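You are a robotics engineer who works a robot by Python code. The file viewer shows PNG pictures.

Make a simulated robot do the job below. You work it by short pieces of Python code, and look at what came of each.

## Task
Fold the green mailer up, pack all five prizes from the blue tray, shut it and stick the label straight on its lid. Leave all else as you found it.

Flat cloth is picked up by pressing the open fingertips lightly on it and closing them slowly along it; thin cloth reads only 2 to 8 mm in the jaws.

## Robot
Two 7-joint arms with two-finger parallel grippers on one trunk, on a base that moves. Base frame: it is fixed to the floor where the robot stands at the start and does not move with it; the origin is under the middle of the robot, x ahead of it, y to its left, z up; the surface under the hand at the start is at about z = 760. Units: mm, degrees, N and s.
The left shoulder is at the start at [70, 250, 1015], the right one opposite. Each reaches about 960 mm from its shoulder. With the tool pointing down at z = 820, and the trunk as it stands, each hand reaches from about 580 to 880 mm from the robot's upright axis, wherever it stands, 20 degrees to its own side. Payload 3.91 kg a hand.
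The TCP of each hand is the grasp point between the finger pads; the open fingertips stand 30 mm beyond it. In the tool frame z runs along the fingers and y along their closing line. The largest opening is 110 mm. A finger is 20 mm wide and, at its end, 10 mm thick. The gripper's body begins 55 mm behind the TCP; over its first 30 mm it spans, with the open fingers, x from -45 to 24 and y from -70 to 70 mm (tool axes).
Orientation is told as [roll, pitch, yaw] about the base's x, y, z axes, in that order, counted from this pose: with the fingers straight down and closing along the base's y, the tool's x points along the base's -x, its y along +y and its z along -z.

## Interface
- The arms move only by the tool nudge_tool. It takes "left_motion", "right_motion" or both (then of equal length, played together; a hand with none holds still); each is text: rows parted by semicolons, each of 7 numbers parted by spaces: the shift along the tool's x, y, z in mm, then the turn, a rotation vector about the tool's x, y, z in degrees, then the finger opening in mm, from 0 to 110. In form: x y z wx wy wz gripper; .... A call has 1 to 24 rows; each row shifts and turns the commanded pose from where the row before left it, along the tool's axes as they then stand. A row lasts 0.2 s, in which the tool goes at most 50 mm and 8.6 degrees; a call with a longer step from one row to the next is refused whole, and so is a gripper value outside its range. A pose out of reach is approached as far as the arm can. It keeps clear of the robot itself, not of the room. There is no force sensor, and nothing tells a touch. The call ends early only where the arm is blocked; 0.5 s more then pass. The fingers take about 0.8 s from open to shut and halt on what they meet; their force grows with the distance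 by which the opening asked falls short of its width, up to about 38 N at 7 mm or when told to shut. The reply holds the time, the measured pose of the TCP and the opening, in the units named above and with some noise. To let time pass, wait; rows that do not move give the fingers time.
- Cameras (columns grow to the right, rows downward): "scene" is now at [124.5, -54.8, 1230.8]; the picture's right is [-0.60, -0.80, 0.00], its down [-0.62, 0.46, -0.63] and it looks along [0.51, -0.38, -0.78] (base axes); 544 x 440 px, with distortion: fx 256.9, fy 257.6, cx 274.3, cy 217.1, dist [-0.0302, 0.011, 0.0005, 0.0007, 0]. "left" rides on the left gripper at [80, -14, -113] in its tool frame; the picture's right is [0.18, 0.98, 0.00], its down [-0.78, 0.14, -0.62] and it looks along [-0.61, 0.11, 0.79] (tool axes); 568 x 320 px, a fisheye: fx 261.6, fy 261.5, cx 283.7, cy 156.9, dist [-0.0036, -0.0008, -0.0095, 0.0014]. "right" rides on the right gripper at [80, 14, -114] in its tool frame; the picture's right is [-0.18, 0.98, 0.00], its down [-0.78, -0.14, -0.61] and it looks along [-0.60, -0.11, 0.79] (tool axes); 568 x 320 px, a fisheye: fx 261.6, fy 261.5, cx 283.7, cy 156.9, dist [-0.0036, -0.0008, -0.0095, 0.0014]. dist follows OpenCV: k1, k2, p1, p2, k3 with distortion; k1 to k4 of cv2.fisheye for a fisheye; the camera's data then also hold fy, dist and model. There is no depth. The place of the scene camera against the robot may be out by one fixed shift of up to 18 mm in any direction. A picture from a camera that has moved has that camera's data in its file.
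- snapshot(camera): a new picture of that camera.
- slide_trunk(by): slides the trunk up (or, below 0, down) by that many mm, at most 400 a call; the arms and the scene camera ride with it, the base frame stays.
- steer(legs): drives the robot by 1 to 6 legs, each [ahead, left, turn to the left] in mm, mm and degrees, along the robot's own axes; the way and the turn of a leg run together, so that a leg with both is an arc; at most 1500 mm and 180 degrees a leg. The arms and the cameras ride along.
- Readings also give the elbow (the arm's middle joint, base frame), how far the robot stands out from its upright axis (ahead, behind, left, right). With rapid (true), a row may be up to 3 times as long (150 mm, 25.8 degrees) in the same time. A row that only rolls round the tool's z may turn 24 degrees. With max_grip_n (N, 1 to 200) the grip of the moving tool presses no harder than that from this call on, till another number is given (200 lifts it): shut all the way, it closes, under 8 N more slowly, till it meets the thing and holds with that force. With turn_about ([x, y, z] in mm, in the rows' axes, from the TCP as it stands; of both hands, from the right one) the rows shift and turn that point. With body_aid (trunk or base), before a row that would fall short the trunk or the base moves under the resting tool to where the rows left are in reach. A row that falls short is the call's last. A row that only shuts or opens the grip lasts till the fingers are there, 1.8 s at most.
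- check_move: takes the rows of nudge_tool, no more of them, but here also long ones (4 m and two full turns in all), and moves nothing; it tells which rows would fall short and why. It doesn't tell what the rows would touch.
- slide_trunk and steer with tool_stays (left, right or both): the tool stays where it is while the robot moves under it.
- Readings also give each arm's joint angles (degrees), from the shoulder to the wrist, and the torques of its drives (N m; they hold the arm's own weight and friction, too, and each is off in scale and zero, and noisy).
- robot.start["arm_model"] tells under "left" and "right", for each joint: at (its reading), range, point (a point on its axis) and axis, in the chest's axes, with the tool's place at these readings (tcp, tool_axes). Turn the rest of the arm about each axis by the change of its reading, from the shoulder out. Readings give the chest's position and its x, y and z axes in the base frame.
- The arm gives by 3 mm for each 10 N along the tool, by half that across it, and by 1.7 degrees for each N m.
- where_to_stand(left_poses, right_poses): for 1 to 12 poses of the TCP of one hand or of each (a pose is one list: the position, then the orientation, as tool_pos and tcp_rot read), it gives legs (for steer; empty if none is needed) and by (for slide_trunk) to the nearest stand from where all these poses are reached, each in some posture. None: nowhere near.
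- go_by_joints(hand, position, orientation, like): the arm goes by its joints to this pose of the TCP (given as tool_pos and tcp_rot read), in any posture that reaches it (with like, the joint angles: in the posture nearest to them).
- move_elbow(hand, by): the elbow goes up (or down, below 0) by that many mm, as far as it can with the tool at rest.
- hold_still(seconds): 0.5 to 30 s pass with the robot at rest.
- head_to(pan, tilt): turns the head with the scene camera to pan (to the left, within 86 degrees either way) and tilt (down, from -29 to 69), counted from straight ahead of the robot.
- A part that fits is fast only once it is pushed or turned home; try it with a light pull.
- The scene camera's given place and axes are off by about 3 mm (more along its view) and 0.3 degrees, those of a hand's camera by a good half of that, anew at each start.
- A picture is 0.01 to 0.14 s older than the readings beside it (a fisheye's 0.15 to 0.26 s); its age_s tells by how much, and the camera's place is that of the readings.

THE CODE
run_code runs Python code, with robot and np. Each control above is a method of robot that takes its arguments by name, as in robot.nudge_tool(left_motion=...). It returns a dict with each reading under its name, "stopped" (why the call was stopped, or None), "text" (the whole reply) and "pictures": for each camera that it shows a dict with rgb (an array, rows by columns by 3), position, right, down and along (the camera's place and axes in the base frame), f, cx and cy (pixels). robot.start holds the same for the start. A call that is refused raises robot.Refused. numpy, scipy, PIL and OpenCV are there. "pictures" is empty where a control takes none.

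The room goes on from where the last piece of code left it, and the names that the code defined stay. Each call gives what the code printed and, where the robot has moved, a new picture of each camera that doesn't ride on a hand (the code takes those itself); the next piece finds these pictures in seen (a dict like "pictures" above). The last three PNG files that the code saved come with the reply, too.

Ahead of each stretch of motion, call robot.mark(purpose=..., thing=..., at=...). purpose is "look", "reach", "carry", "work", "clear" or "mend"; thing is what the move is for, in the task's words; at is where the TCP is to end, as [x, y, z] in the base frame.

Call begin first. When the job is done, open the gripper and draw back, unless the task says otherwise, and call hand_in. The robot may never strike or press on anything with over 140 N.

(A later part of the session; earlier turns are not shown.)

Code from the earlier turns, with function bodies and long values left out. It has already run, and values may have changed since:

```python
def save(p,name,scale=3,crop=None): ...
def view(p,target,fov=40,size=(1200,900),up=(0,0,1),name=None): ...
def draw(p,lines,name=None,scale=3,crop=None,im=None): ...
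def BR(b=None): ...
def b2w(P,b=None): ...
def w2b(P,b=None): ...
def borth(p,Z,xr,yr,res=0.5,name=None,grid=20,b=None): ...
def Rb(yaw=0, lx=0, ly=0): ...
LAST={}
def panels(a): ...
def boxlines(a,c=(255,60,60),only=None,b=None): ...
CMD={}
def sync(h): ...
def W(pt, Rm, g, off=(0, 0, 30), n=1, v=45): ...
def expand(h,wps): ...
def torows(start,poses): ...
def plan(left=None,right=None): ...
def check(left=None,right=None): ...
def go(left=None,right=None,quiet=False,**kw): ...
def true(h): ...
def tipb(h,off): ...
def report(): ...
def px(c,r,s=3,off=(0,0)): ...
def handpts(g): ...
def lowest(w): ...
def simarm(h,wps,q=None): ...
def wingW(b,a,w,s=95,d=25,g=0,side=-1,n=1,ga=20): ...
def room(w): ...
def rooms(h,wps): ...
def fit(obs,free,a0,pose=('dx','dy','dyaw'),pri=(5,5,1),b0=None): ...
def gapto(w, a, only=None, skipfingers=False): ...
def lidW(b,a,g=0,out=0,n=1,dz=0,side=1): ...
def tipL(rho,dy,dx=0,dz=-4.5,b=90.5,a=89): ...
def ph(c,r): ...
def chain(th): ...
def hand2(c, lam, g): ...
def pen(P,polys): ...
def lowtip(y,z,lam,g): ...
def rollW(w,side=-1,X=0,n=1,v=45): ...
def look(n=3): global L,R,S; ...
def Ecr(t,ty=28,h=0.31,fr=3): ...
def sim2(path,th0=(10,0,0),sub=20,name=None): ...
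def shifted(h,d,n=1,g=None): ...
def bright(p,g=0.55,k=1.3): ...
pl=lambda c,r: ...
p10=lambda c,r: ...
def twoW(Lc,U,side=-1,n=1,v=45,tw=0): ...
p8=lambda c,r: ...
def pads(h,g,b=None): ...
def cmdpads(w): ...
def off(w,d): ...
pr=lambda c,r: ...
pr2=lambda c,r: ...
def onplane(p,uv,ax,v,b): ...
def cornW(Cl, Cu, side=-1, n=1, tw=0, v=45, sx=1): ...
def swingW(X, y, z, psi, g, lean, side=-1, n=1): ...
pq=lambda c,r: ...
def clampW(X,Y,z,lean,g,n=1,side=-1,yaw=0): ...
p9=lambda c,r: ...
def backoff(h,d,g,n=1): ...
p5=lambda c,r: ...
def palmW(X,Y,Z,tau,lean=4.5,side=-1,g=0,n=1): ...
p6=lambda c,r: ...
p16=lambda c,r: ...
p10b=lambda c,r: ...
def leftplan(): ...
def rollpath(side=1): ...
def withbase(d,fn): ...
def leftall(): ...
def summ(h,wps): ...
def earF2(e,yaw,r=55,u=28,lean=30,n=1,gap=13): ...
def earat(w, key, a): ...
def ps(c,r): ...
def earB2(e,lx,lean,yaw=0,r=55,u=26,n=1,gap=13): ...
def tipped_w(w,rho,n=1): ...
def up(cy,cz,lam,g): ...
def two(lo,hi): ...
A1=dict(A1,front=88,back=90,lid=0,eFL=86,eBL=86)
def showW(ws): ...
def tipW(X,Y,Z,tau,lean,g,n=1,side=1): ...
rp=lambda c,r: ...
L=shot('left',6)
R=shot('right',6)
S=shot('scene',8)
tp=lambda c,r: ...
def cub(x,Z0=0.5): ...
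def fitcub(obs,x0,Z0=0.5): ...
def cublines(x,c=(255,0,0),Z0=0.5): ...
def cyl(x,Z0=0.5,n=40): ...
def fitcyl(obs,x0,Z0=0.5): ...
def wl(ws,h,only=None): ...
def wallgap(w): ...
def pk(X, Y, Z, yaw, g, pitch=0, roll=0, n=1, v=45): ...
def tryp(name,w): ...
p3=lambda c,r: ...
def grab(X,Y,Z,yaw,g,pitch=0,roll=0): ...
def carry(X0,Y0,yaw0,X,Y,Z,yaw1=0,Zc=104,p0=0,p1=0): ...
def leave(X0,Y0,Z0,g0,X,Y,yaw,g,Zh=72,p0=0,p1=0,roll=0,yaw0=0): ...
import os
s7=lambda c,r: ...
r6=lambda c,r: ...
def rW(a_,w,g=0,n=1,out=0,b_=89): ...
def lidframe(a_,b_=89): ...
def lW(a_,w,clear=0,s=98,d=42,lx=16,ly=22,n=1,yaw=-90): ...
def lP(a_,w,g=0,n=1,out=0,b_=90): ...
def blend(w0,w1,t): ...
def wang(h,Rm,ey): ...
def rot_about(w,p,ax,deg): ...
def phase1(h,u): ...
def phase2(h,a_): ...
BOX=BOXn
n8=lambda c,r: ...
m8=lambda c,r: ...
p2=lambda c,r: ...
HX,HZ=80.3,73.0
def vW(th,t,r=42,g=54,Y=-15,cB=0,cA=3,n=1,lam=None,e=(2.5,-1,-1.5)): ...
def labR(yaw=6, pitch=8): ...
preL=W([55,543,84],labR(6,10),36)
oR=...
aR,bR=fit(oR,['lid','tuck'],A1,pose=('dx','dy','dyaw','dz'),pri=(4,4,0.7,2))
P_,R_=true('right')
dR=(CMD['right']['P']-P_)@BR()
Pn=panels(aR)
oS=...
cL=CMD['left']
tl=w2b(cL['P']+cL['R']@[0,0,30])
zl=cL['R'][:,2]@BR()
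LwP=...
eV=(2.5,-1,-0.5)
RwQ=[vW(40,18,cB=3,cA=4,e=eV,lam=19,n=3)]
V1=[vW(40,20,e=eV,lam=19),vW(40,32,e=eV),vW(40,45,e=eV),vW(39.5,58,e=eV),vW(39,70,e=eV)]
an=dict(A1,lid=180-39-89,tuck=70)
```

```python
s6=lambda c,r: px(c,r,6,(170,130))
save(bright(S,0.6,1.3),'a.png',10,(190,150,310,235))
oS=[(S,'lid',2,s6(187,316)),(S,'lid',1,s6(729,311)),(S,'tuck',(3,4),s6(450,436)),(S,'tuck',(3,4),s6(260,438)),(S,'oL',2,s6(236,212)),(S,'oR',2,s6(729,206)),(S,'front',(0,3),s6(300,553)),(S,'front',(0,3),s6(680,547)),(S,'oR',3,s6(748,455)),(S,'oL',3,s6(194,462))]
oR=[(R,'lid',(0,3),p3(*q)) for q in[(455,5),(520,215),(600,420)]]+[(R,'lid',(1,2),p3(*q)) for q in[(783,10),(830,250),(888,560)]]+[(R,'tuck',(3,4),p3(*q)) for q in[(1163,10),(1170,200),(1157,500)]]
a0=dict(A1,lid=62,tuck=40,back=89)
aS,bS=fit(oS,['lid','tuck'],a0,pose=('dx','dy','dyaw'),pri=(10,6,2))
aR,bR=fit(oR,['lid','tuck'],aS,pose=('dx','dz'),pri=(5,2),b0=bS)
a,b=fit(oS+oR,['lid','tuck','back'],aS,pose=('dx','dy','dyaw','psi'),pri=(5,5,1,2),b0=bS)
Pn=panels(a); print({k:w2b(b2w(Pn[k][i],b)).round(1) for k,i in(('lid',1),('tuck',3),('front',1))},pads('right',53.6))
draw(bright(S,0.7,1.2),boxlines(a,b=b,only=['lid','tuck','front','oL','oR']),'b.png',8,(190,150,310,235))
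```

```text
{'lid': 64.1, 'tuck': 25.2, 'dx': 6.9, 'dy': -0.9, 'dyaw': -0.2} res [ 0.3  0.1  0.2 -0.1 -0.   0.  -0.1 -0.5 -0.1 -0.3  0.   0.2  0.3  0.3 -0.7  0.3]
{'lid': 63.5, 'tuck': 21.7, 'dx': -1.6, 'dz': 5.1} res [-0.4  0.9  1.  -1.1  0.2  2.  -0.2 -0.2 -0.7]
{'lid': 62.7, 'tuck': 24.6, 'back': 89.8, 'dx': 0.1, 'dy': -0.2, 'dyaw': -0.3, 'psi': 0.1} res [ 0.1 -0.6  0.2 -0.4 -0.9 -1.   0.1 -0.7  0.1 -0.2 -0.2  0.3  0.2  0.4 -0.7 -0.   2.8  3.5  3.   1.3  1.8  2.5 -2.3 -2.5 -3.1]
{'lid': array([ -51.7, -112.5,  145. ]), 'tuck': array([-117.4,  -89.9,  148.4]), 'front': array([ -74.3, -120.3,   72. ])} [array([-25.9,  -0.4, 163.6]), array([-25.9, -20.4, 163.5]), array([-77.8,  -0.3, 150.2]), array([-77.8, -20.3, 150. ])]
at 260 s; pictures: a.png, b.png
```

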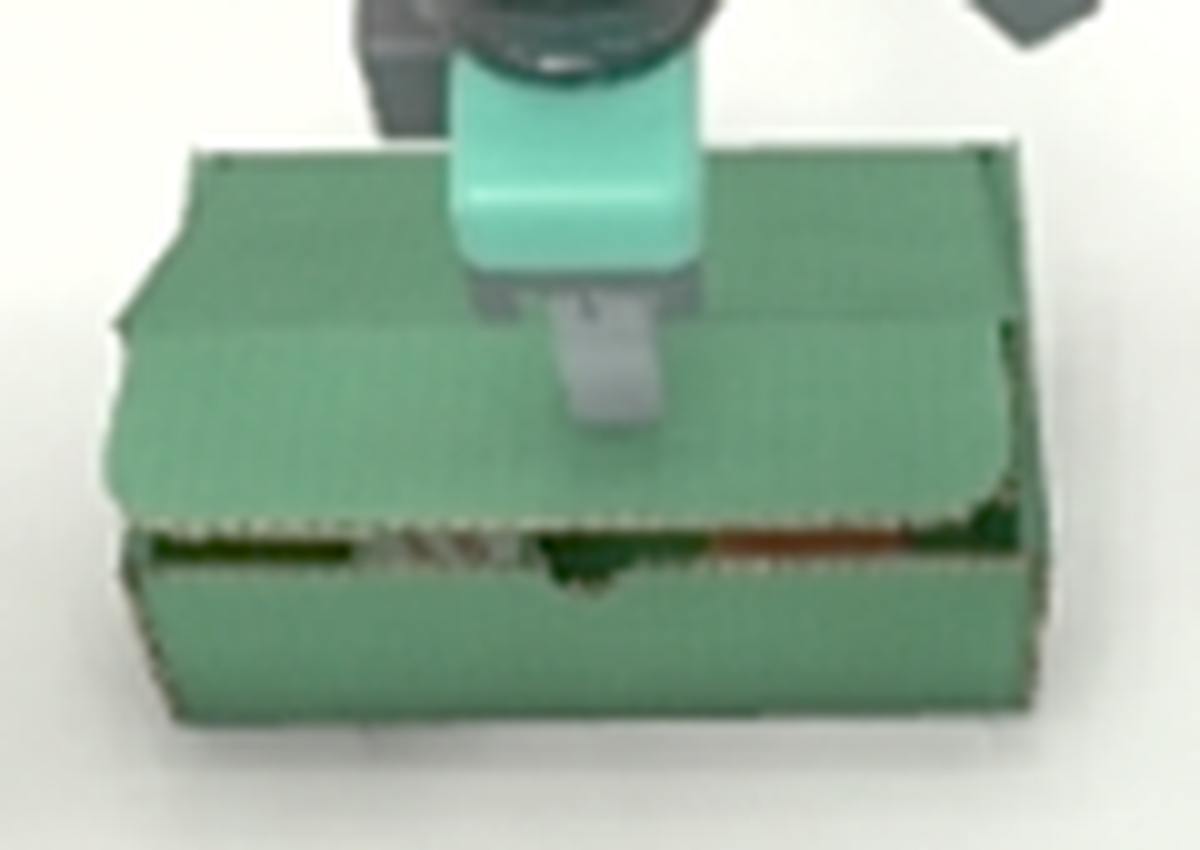

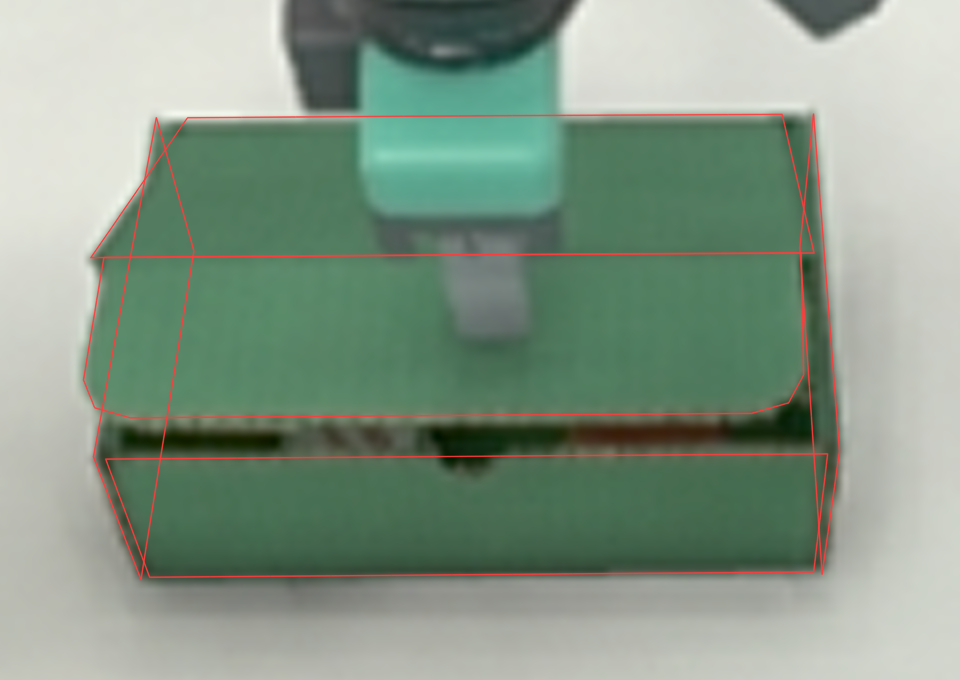

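```python
import inspect
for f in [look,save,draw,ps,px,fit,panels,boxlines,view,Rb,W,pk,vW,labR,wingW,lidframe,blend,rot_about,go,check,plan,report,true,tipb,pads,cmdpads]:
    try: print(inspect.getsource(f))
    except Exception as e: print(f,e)
print(A1); print(BOX)
```

```text
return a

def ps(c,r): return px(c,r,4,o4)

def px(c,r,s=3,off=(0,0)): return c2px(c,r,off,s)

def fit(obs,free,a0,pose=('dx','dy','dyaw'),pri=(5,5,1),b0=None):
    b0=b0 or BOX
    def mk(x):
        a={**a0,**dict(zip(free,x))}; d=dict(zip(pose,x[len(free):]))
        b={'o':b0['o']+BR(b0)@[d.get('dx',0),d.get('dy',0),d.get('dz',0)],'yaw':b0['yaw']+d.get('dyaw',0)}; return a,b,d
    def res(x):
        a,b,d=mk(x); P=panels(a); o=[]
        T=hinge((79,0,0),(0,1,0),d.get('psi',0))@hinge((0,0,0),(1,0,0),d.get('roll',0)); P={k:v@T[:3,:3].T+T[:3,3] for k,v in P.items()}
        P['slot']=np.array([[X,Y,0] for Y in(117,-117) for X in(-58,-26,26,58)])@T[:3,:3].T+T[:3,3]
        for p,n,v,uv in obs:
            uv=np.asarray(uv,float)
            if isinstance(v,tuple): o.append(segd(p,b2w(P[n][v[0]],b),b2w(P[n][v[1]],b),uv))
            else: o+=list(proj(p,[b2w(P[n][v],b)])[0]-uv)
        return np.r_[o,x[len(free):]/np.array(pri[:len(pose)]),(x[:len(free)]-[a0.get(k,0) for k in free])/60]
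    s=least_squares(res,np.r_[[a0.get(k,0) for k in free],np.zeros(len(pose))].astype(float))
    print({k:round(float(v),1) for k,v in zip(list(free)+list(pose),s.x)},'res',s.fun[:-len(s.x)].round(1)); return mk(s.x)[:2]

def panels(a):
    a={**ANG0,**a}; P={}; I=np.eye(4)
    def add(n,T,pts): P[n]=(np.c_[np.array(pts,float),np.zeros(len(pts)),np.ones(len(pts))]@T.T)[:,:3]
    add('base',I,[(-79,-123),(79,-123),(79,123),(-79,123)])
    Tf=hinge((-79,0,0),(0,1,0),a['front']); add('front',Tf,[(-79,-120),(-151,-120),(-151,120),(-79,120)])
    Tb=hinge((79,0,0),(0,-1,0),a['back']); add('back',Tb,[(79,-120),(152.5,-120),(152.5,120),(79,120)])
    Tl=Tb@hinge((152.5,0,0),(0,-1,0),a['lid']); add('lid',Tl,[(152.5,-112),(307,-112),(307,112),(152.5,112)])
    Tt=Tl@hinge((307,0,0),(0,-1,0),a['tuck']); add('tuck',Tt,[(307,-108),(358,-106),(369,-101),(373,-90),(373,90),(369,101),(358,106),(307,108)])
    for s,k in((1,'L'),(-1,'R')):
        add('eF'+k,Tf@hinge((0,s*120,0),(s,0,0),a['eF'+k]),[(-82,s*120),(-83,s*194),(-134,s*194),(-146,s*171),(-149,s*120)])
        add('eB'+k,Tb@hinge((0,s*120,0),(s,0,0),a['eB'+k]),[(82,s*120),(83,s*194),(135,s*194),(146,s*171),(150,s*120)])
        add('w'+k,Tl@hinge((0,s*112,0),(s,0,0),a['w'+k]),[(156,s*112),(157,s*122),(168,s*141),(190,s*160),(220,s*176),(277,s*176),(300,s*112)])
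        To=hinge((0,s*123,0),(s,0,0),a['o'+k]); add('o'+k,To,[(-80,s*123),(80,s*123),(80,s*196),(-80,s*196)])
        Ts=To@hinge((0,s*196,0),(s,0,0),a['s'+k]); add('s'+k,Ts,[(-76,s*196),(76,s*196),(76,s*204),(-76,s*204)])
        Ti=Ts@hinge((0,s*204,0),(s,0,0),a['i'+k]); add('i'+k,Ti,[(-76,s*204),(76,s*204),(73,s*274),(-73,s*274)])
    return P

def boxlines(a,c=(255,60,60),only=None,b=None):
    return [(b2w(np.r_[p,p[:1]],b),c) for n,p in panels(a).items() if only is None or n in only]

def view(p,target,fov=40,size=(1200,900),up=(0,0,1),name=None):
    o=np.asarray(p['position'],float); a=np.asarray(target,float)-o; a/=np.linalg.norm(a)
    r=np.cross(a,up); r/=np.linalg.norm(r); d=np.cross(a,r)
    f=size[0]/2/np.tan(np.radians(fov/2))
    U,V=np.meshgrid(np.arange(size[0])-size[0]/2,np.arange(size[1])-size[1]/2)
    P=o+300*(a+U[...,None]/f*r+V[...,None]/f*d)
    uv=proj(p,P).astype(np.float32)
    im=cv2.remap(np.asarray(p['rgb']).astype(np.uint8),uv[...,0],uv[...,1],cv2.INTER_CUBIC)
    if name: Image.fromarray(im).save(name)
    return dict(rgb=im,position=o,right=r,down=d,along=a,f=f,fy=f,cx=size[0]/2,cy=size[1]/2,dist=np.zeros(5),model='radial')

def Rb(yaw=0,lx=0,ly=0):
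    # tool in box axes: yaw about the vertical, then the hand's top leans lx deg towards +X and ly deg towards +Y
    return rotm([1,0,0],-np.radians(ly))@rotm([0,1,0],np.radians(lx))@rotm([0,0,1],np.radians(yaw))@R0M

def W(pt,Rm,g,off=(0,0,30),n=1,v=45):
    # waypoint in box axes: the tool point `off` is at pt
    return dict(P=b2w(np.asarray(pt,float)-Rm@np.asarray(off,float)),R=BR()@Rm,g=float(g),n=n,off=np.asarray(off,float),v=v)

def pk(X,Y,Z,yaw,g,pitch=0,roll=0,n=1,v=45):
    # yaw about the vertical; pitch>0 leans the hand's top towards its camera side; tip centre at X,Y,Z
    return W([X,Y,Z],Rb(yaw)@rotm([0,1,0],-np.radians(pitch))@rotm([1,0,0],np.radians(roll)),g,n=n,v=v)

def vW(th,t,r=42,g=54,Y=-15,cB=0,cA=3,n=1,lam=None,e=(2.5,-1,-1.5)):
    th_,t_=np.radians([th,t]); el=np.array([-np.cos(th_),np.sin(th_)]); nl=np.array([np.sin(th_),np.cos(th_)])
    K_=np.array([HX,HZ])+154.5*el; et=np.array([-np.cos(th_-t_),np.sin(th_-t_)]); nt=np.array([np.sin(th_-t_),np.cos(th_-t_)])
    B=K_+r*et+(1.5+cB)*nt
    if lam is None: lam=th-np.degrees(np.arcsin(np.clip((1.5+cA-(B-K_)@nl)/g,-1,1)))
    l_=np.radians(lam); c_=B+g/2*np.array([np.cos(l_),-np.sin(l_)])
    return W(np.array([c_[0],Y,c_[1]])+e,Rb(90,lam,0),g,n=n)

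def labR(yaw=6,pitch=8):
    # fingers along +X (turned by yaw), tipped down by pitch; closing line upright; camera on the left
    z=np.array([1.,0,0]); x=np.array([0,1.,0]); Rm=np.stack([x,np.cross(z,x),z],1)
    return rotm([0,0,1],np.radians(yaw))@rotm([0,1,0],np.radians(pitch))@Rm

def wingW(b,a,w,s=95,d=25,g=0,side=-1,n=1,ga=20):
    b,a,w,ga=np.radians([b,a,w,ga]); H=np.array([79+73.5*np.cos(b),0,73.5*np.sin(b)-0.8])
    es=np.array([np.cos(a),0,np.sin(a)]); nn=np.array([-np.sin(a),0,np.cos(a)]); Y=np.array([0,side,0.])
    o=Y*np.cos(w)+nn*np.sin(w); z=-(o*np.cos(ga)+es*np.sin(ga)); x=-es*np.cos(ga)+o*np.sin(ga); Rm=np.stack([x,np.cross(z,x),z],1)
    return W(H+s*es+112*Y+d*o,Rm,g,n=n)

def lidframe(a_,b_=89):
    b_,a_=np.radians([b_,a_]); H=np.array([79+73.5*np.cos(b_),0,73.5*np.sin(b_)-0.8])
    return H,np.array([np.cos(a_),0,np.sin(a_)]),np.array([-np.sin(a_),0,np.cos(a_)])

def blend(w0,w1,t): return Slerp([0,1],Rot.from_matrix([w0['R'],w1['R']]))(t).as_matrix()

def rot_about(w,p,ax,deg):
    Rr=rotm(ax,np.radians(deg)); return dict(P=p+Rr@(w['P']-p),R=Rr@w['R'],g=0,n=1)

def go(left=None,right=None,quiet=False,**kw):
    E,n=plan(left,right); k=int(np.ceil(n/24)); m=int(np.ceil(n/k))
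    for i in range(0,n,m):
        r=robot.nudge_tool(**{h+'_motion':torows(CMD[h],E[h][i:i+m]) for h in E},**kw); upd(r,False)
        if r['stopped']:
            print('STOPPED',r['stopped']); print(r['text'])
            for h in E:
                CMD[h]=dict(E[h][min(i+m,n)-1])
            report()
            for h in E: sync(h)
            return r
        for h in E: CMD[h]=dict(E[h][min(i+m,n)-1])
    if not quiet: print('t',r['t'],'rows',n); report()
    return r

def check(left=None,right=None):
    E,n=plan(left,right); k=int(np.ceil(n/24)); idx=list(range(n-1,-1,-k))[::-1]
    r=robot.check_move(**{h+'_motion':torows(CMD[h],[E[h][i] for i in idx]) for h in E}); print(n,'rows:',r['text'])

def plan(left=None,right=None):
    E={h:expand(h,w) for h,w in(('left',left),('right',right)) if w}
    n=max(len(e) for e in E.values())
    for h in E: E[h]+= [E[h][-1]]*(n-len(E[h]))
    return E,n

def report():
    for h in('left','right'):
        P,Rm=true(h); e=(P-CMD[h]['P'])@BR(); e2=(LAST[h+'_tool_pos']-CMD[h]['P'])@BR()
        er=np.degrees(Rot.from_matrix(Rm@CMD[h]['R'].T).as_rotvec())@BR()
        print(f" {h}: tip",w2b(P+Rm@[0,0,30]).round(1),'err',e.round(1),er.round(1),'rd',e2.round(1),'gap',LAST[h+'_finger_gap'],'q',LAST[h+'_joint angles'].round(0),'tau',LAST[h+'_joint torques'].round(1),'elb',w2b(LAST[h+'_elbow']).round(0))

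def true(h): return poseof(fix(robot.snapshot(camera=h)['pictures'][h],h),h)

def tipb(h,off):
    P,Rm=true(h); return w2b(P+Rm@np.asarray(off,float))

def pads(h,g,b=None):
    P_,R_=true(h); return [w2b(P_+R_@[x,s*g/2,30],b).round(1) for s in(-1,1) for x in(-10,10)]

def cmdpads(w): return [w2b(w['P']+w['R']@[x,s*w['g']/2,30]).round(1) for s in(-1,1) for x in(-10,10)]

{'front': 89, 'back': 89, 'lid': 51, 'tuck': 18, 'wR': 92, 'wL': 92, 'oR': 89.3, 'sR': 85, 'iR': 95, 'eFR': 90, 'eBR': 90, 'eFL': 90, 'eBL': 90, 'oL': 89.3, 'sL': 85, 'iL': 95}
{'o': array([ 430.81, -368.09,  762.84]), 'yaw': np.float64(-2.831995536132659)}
at 260 s; pictures: none, as the robot has not moved
```

```python
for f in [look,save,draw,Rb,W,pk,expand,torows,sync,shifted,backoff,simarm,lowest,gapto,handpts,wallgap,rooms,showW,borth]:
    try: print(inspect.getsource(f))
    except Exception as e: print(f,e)
look('T0'); save(S,'s.png',4,(80,30,400,310)); save(R,'r.png',2.5); save(L,'l.png',2.5)
report(); print(bS, b)
```

```text
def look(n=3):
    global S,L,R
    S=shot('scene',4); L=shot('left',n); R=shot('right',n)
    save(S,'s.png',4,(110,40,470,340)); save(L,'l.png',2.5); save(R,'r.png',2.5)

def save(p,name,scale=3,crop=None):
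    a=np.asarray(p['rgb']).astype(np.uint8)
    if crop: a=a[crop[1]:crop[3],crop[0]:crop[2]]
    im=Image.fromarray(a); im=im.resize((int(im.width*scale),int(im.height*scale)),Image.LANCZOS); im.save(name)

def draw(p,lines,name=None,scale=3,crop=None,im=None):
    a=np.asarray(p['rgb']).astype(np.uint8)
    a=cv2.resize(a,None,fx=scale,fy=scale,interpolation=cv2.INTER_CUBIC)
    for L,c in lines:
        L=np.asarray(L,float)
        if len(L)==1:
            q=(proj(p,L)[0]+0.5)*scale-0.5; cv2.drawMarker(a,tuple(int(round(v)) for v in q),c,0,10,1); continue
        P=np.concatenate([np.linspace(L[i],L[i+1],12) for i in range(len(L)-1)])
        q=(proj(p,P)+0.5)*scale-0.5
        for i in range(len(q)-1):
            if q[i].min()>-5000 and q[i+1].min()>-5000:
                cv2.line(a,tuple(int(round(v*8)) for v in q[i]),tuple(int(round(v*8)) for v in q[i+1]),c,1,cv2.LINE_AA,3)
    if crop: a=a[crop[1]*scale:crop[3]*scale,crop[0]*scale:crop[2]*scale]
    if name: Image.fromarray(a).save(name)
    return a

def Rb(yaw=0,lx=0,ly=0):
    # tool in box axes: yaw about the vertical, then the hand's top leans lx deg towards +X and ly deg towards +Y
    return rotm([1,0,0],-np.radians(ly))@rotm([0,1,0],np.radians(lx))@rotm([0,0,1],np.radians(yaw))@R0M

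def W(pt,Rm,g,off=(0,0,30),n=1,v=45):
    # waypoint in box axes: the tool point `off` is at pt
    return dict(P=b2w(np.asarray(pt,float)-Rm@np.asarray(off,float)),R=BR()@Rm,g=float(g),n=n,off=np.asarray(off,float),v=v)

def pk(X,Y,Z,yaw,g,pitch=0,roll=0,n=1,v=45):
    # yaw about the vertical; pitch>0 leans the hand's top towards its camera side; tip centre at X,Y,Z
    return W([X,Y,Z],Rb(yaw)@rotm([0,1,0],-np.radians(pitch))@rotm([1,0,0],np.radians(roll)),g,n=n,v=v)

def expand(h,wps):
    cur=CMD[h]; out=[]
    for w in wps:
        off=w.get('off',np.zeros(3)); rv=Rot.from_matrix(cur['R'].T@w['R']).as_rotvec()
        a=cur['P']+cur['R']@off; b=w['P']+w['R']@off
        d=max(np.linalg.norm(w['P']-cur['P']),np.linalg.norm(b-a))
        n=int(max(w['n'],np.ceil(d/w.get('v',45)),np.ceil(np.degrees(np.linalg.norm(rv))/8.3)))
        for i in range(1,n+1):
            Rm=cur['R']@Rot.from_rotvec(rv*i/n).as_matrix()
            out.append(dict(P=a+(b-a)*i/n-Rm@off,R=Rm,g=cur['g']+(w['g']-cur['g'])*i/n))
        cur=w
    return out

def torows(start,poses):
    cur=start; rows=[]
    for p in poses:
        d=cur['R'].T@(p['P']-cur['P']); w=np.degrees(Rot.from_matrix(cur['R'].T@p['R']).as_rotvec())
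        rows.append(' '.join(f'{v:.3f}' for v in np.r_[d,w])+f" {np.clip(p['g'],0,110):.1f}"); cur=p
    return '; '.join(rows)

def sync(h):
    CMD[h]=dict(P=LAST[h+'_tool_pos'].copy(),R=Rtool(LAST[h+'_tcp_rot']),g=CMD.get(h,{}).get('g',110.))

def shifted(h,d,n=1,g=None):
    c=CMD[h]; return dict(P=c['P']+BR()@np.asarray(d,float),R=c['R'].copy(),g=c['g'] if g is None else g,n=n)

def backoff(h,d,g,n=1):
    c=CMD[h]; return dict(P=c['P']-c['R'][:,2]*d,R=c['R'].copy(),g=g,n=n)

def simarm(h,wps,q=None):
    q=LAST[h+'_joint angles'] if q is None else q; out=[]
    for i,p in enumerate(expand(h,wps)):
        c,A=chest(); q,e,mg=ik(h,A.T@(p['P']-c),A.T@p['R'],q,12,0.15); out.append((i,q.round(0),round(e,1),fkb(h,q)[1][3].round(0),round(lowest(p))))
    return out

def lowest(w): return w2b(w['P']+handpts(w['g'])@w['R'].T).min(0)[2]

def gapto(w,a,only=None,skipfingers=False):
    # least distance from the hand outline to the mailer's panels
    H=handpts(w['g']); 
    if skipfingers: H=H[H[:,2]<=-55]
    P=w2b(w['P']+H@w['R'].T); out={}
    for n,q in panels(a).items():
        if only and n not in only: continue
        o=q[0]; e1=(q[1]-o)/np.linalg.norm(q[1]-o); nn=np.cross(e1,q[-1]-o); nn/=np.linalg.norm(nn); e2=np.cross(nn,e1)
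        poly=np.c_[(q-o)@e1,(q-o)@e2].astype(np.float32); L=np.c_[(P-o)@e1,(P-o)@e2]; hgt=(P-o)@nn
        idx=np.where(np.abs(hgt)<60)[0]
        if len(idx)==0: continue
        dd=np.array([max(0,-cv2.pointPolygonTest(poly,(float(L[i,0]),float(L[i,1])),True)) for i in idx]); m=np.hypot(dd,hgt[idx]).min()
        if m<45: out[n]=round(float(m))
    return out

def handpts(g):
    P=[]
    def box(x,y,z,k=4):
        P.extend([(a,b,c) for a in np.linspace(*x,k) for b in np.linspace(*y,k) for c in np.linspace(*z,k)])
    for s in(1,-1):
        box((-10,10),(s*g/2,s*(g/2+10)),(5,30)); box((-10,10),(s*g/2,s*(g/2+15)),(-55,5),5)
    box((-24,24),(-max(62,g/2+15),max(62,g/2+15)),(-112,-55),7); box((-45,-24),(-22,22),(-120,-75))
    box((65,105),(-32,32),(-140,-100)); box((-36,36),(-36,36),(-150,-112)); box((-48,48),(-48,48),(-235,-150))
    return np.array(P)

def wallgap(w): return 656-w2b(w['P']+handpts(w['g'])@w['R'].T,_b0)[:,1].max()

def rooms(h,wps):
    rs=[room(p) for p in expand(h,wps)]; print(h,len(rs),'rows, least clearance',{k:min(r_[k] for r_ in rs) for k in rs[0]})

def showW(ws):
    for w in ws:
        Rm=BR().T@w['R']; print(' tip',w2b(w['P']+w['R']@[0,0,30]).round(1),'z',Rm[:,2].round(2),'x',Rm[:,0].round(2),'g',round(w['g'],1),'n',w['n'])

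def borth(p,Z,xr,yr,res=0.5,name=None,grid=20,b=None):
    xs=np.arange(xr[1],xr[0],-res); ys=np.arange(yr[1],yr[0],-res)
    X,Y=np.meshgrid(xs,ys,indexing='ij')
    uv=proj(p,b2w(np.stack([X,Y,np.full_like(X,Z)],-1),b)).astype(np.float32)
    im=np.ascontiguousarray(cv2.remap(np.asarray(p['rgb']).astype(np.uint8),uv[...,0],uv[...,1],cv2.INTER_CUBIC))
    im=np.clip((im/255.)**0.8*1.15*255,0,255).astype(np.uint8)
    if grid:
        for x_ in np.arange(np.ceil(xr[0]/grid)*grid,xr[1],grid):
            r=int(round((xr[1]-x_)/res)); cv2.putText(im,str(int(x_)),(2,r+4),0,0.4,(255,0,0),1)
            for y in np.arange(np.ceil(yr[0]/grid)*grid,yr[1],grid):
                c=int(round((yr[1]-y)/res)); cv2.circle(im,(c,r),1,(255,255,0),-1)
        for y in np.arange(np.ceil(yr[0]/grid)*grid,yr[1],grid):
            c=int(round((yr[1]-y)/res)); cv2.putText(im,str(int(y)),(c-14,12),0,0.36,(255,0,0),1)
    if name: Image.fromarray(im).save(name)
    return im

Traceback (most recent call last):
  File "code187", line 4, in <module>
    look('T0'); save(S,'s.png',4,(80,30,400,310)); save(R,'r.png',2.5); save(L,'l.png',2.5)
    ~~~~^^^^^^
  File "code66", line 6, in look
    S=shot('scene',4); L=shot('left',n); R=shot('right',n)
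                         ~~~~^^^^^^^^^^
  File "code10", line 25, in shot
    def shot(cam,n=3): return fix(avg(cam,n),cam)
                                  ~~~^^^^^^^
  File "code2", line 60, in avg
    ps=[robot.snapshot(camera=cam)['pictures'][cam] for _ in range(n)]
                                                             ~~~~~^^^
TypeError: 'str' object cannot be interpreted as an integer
at 260 s; pictures: none, as the robot has not moved
```

```python
look(); save(S,'s.png',4,(80,30,400,310))
report(); print(bS, b); print(LAST['text'] if 'text' in LAST else LAST.keys())
```

```text
left: tip [ 51.4 544.9  81.8] err [-3.6  1.9 -2.5] [-0.6 -0.5  0.1] rd [-5.8 -0.4 -2.7] gap 35.4 q [  80.   76. -123.   91.  -55.  -40.   62.] tau [12.2  2.8  8.5  1.6 -0.2 -0.8  0.1] elb [-435.  587.  368.]
 right: tip [-51.9 -10.3 156.8] err [-3.9  5.4  0.6] [0.4 0.  0. ] rd [-4.5  2.9  1.3] gap 53.6 q [ 115.    5. -124.   99.   96.  -56.   -2.] tau [21.   2.7  6.6 -3.9 -0.3 -0.1 -0.1] elb [-190. -322.  559.]
{'o': array([ 437.66, -369.34,  762.84]), 'yaw': np.float64(-3.020679203028486)} {'o': array([ 437.79, -369.51,  762.84]), 'yaw': np.float64(-3.369054982283192)}
dict_keys(['t', 'left_tool_pos', 'left_tcp_rot', 'left_finger_gap', 'left_joint angles', 'left_joint torques', 'left_elbow', 'right_tool_pos', 'right_tcp_rot', 'right_finger_gap', 'right_joint angles', 'right_joint torques', 'right_elbow', 'trunk travel left (down, up)', 'robot x, y, heading', 'stands out', 'chest position', 'chest axes', 'head pan, tilt', "left joints allow a turn about the tool's z of", "right joints allow a turn about the tool's z of"])
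at 260 s; pictures: l.png, r.png, s.png
```

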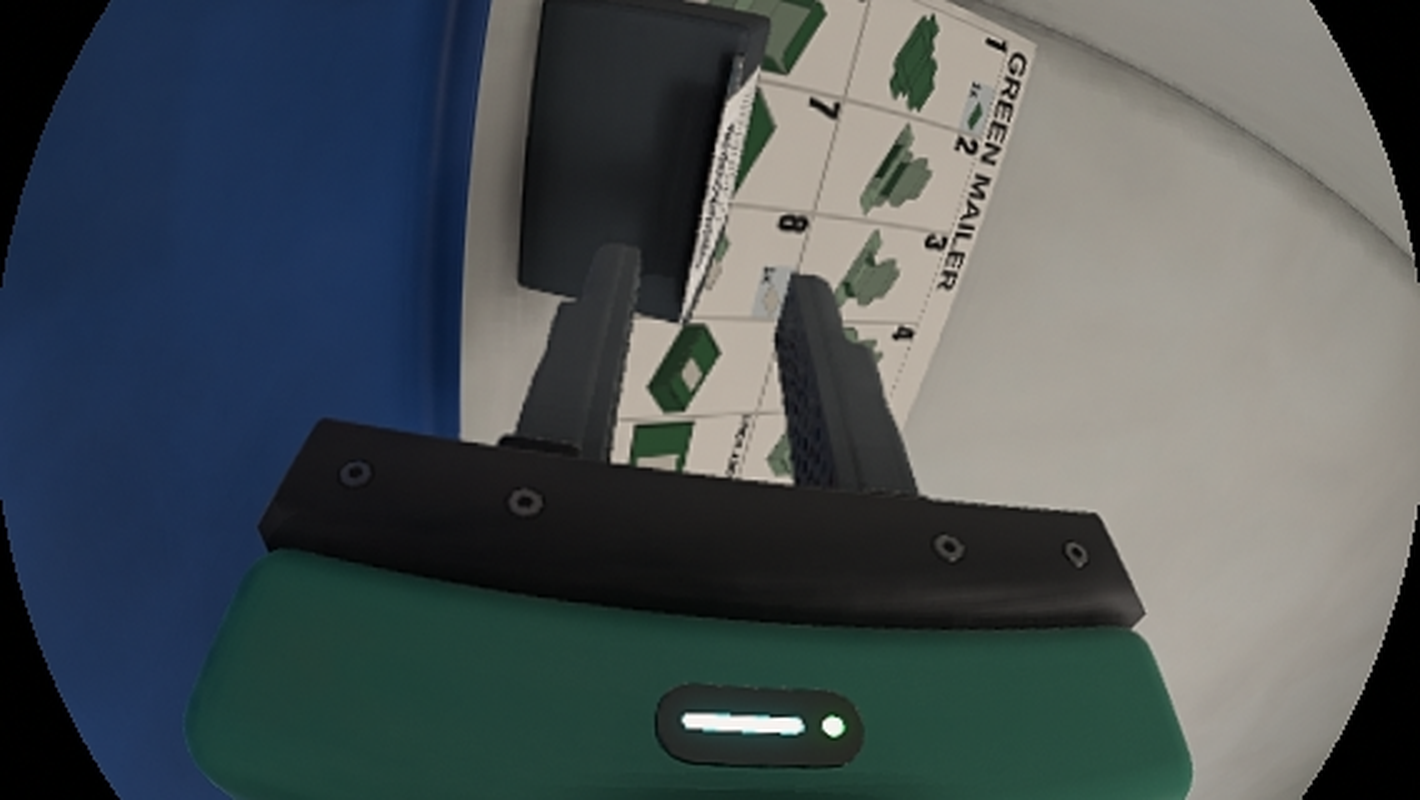

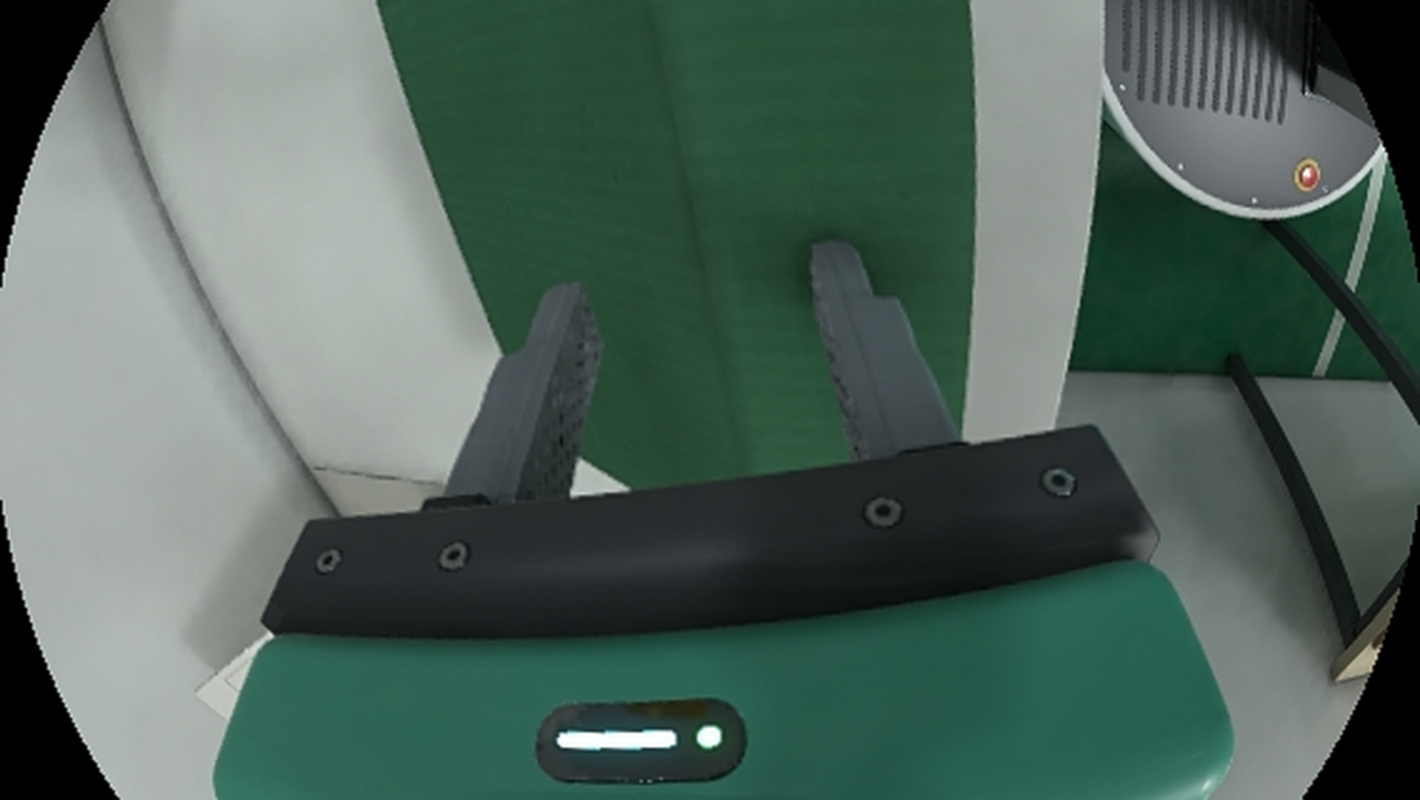

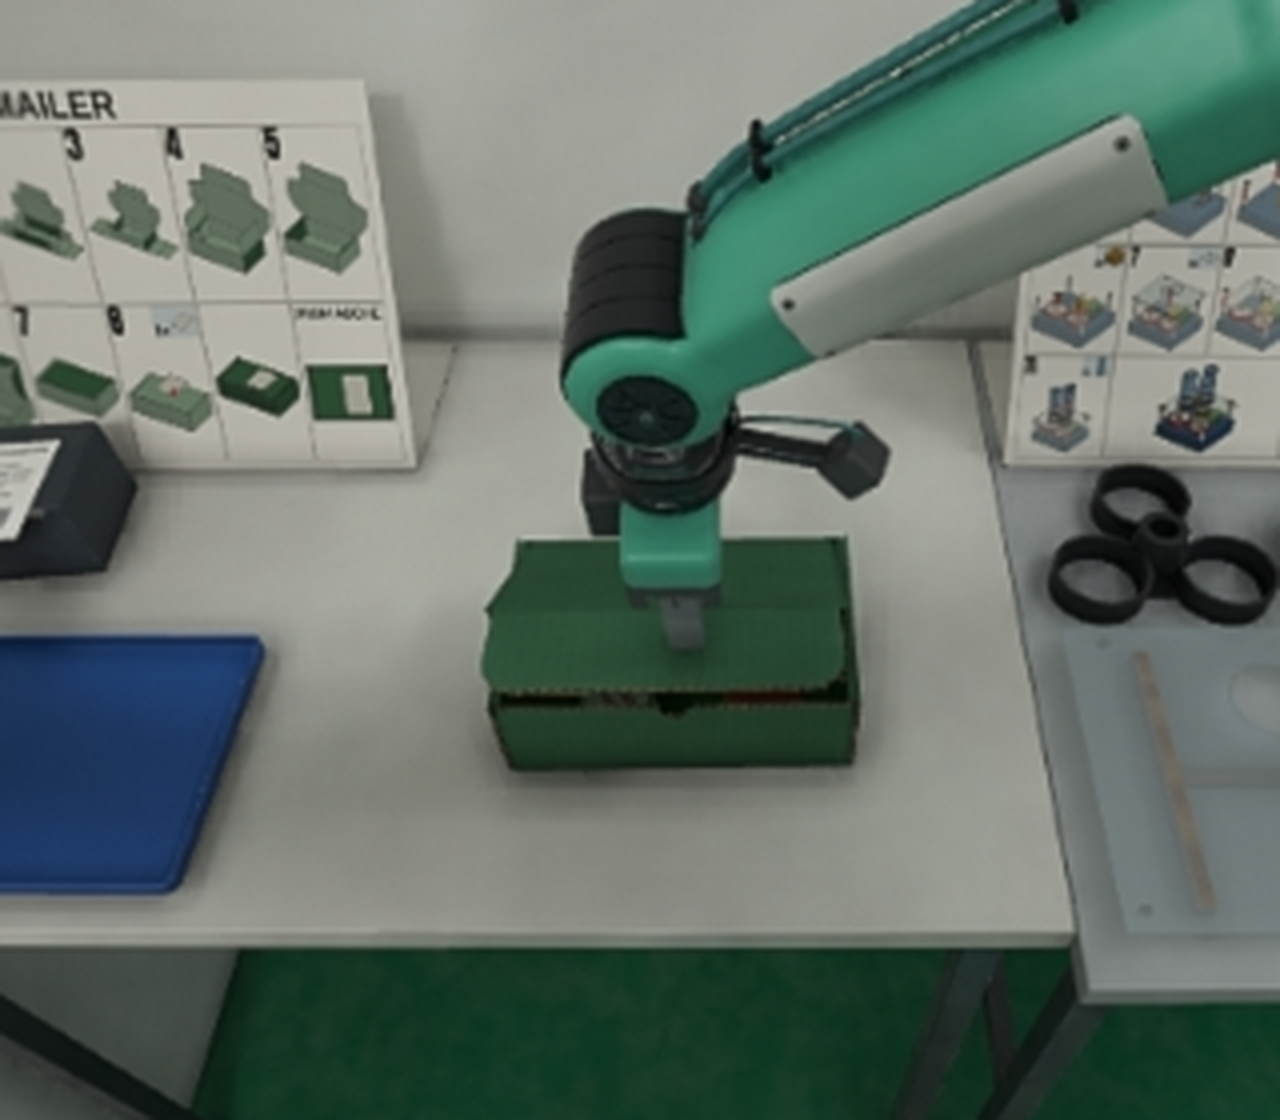

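```python
BOXold=dict(BOX)
BOX['o']=np.array([437.7,-369.4,762.84]); BOX['yaw']=-3.1
print(HX,HZ)
def tuckf(th,t):
    th_,t_=np.radians([th,t]); K_=np.array([HX-154.5*np.cos(th_),0,HZ+154.5*np.sin(th_)])
    return K_,np.array([-np.cos(th_-t_),0,np.sin(th_-t_)]),np.array([np.sin(th_-t_),0,np.cos(th_-t_)])
def tW(th,t,r=43,Y=95,g=0,dn=0,a=0,n=1,e=(0,0,0),v=45):
    K_,et,nt=tuckf(th,t); a_=np.radians(a); Yv=np.array([0,1.,0])
    z=-Yv*np.cos(a_)+et*np.sin(a_); x=-et*np.cos(a_)-Yv*np.sin(a_); Rm=np.stack([x,np.cross(z,x),z],1)
    return W(K_+r*et+dn*nt+Y*Yv+np.array(e,float),Rm,g,n=n,v=v)
so=tW(27,24,Y=135,g=40)
mid=W([-40,400,125],BR().T@blend(CMD['left'],so,0.35),38)
seq=[mid,so,tW(27,24,g=40),tW(28,45),tW(28,65),tW(28,85),tW(27,102),tW(22.5,102),tW(22.5,102,Y=135,g=12)]
for o in simarm('left',seq): print(o)
print(robot.start['arm_model']['left'].keys() if isinstance(robot.start['arm_model']['left'],dict) else '')
check(left=seq)
print([j['range'] for j in robot.start['arm_model']['left']['joints']] if 'joints' in robot.start['arm_model']['left'] else robot.start['arm_model']['left'])
```

```text
80.3 73.0
(0, array([  78.,   79., -119.,   95.,  -62.,  -35.,   65.]), np.float64(0.0), array([-460.,  595.,  369.]), 45)
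(1, array([  77.,   81., -118.,   98.,  -73.,  -33.,   71.]), np.float64(0.0), array([-476.,  599.,  372.]), 52)
(2, array([  77.,   83., -117.,  100.,  -85.,  -31.,   80.]), np.float64(0.0), array([-490.,  601.,  375.]), 59)
(3, array([  78.,   85., -117.,  103.,  -97.,  -30.,   89.]), np.float64(0.0), array([-500.,  603.,  378.]), 66)
(4, array([  78.,   86., -117.,  105., -110.,  -30.,   98.]), np.float64(0.0), array([-507.,  604.,  380.]), 73)
(5, array([  78.,   85., -117.,  105., -122.,  -32.,  109.]), np.float64(0.0), array([-498.,  603.,  378.]), 74)
(6, array([  79.,   83., -118.,  104., -132.,  -35.,  117.]), np.float64(0.0), array([-485.,  600.,  376.]), 75)
(7, array([  80.,   80., -119.,  103., -140.,  -38.,  123.]), np.float64(0.0), array([-467.,  597.,  374.]), 76)
(8, array([  83.,   77., -122.,  103., -146.,  -42.,  128.]), np.float64(0.0), array([-444.,  591.,  375.]), 77)
(9, array([  87.,   73., -126.,  101., -149.,  -46.,  130.]), np.float64(0.0), array([-416.,  581.,  379.]), 78)
(10, array([  89.,   68., -129.,  100., -151.,  -51.,  131.]), np.float64(0.0), array([-384.,  568.,  383.]), 79)
(11, array([  91.,   62., -132.,   98., -152.,  -55.,  132.]), np.float64(0.0), array([-350.,  550.,  388.]), 81)
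(12, array([  92.,   56., -134.,   97., -153.,  -59.,  133.]), np.float64(0.0), array([-316.,  527.,  392.]), 82)
(13, array([  90.,   53., -132.,   99., -150.,  -55.,  131.]), np.float64(0.0), array([-299.,  513.,  387.]), 82)
(14, array([  90.,   53., -131.,   98., -150.,  -55.,  124.]), np.float64(0.0), array([-297.,  512.,  385.]), 78)
(15, array([  89.,   52., -131.,   97., -150.,  -55.,  117.]), np.float64(0.0), array([-295.,  510.,  382.]), 72)
(16, array([  89.,   52., -131.,   97., -150.,  -56.,  110.]), np.float64(0.0), array([-294.,  509.,  380.]), 67)
(17, array([  88.,   52., -131.,   96., -150.,  -56.,  103.]), np.float64(0.0), array([-292.,  507.,  377.]), 62)
(18, array([  88.,   51., -131.,   95., -150.,  -57.,   96.]), np.float64(0.0), array([-289.,  504.,  375.]), 58)
(19, array([  87.,   51., -131.,   94., -150.,  -57.,   89.]), np.float64(0.0), array([-287.,  502.,  372.]), 52)
(20, array([  87.,   50., -131.,   93., -150.,  -57.,   82.]), np.float64(0.0), array([-284.,  499.,  370.]), 48)
(21, array([  86.,   50., -131.,   92., -150.,  -58.,   76.]), np.float64(0.0), array([-282.,  497.,  368.]), 45)
(22, array([  86.,   49., -131.,   91., -149.,  -58.,   69.]), np.float64(0.0), array([-279.,  494.,  365.]), 43)
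(23, array([  85.,   48., -131.,   90., -149.,  -59.,   63.]), np.float64(0.0), array([-277.,  491.,  364.]), 42)
(24, array([  85.,   48., -130.,   89., -149.,  -59.,   57.]), np.float64(0.0), array([-274.,  489.,  362.]), 42)
(25, array([  85.,   47., -130.,   88., -149.,  -60.,   51.]), np.float64(0.0), array([-272.,  486.,  360.]), 43)
(26, array([  83.,   47., -130.,   87., -149.,  -60.,   46.]), np.float64(0.0), array([-270.,  483.,  353.]), 34)
(27, array([  84.,   50., -132.,   85., -151.,  -65.,   47.]), np.float64(0.0), array([-283.,  497.,  357.]), 34)
dict_keys(['at', 'range', 'point', 'axis', 'slides', 'tcp', 'tool_axes'])
28 rows: every row is in reach
{'at': [85.53, 0.87, -64.95, 93.06, 86.36, -115.07, 90.36], 'range': [[-66.0, 170.0], [-23.0, 147.0], [-147.0, 147.0], [2.0, 144.0], [-164.0, 164.0], [-115.0, 115.0], [-172.0, 172.0]], 'point': [[66.6, 176.5, -4.3], [66.6, 252.1, -4.5], [186.2, 253.9, -13.4], [466.3, 240.0, -25.8], [485.4, 132.3, 23.6], [483.3, -95.3, 130.9], [483.6, -95.5, 75.9]], 'axis': [[0.0, -1.0, 0.0021], [0.0745, 0.0021, 0.9972], [-0.9971, -0.015, 0.0745], [-0.0611, -0.4252, -0.903], [0.0081, 0.9045, -0.4265], [-1.0, 0.0062, -0.0057], [-0.0057, 0.0031, 1.0]], 'slides': [False, False, False, False, False, False, False], 'tcp': [484.4, -95.9, -59.1], 'tool_axes': [[-1.0, 0.0, -0.0057], [0.0, 1.0, -0.0031], [0.0057, -0.0031, -1.0]]}
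at 260 s; pictures: scene
```

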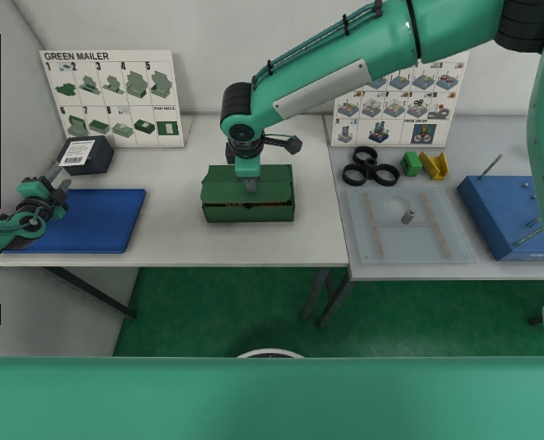

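```python
so=tW(27,24,Y=135,g=36)
mid=W([-40,400,125],BR().T@blend(CMD['left'],so,0.35),36)
robot.mark(purpose='mend',thing='tuck flap of the green mailer',at=so['P'].tolist())
go(left=[mid,so])
look(); save(S,'s.png',4,(80,30,400,310))
```

```text
t 263.4 rows 13
 left: tip [-103.7  132.1  145.8] err [-3.5 -2.9  0.4] [-0.1 -0.4  0.1] rd [-5.3 -0.3 -1.1] gap 35.4 q [  88.   59. -129.   98. -157.  -58.  133.] tau [17.2 -0.3  8.3  2.5  0.7 -0.7 -0. ] elb [-330.  530.  382.]
 right: tip [-59.4 -10.4 156.6] err [-4.4  4.8  0.5] [ 0.3  0.3 -0. ] rd [-3.8  3.   0.1] gap 53.5 q [ 115.    5. -124.   99.   96.  -56.   -2.] tau [21.6  1.3  7.2 -2.9 -0.1  0.1  0. ] elb [-198. -320.  557.]
at 263 s; pictures: scene, l.png, r.png, s.png
```

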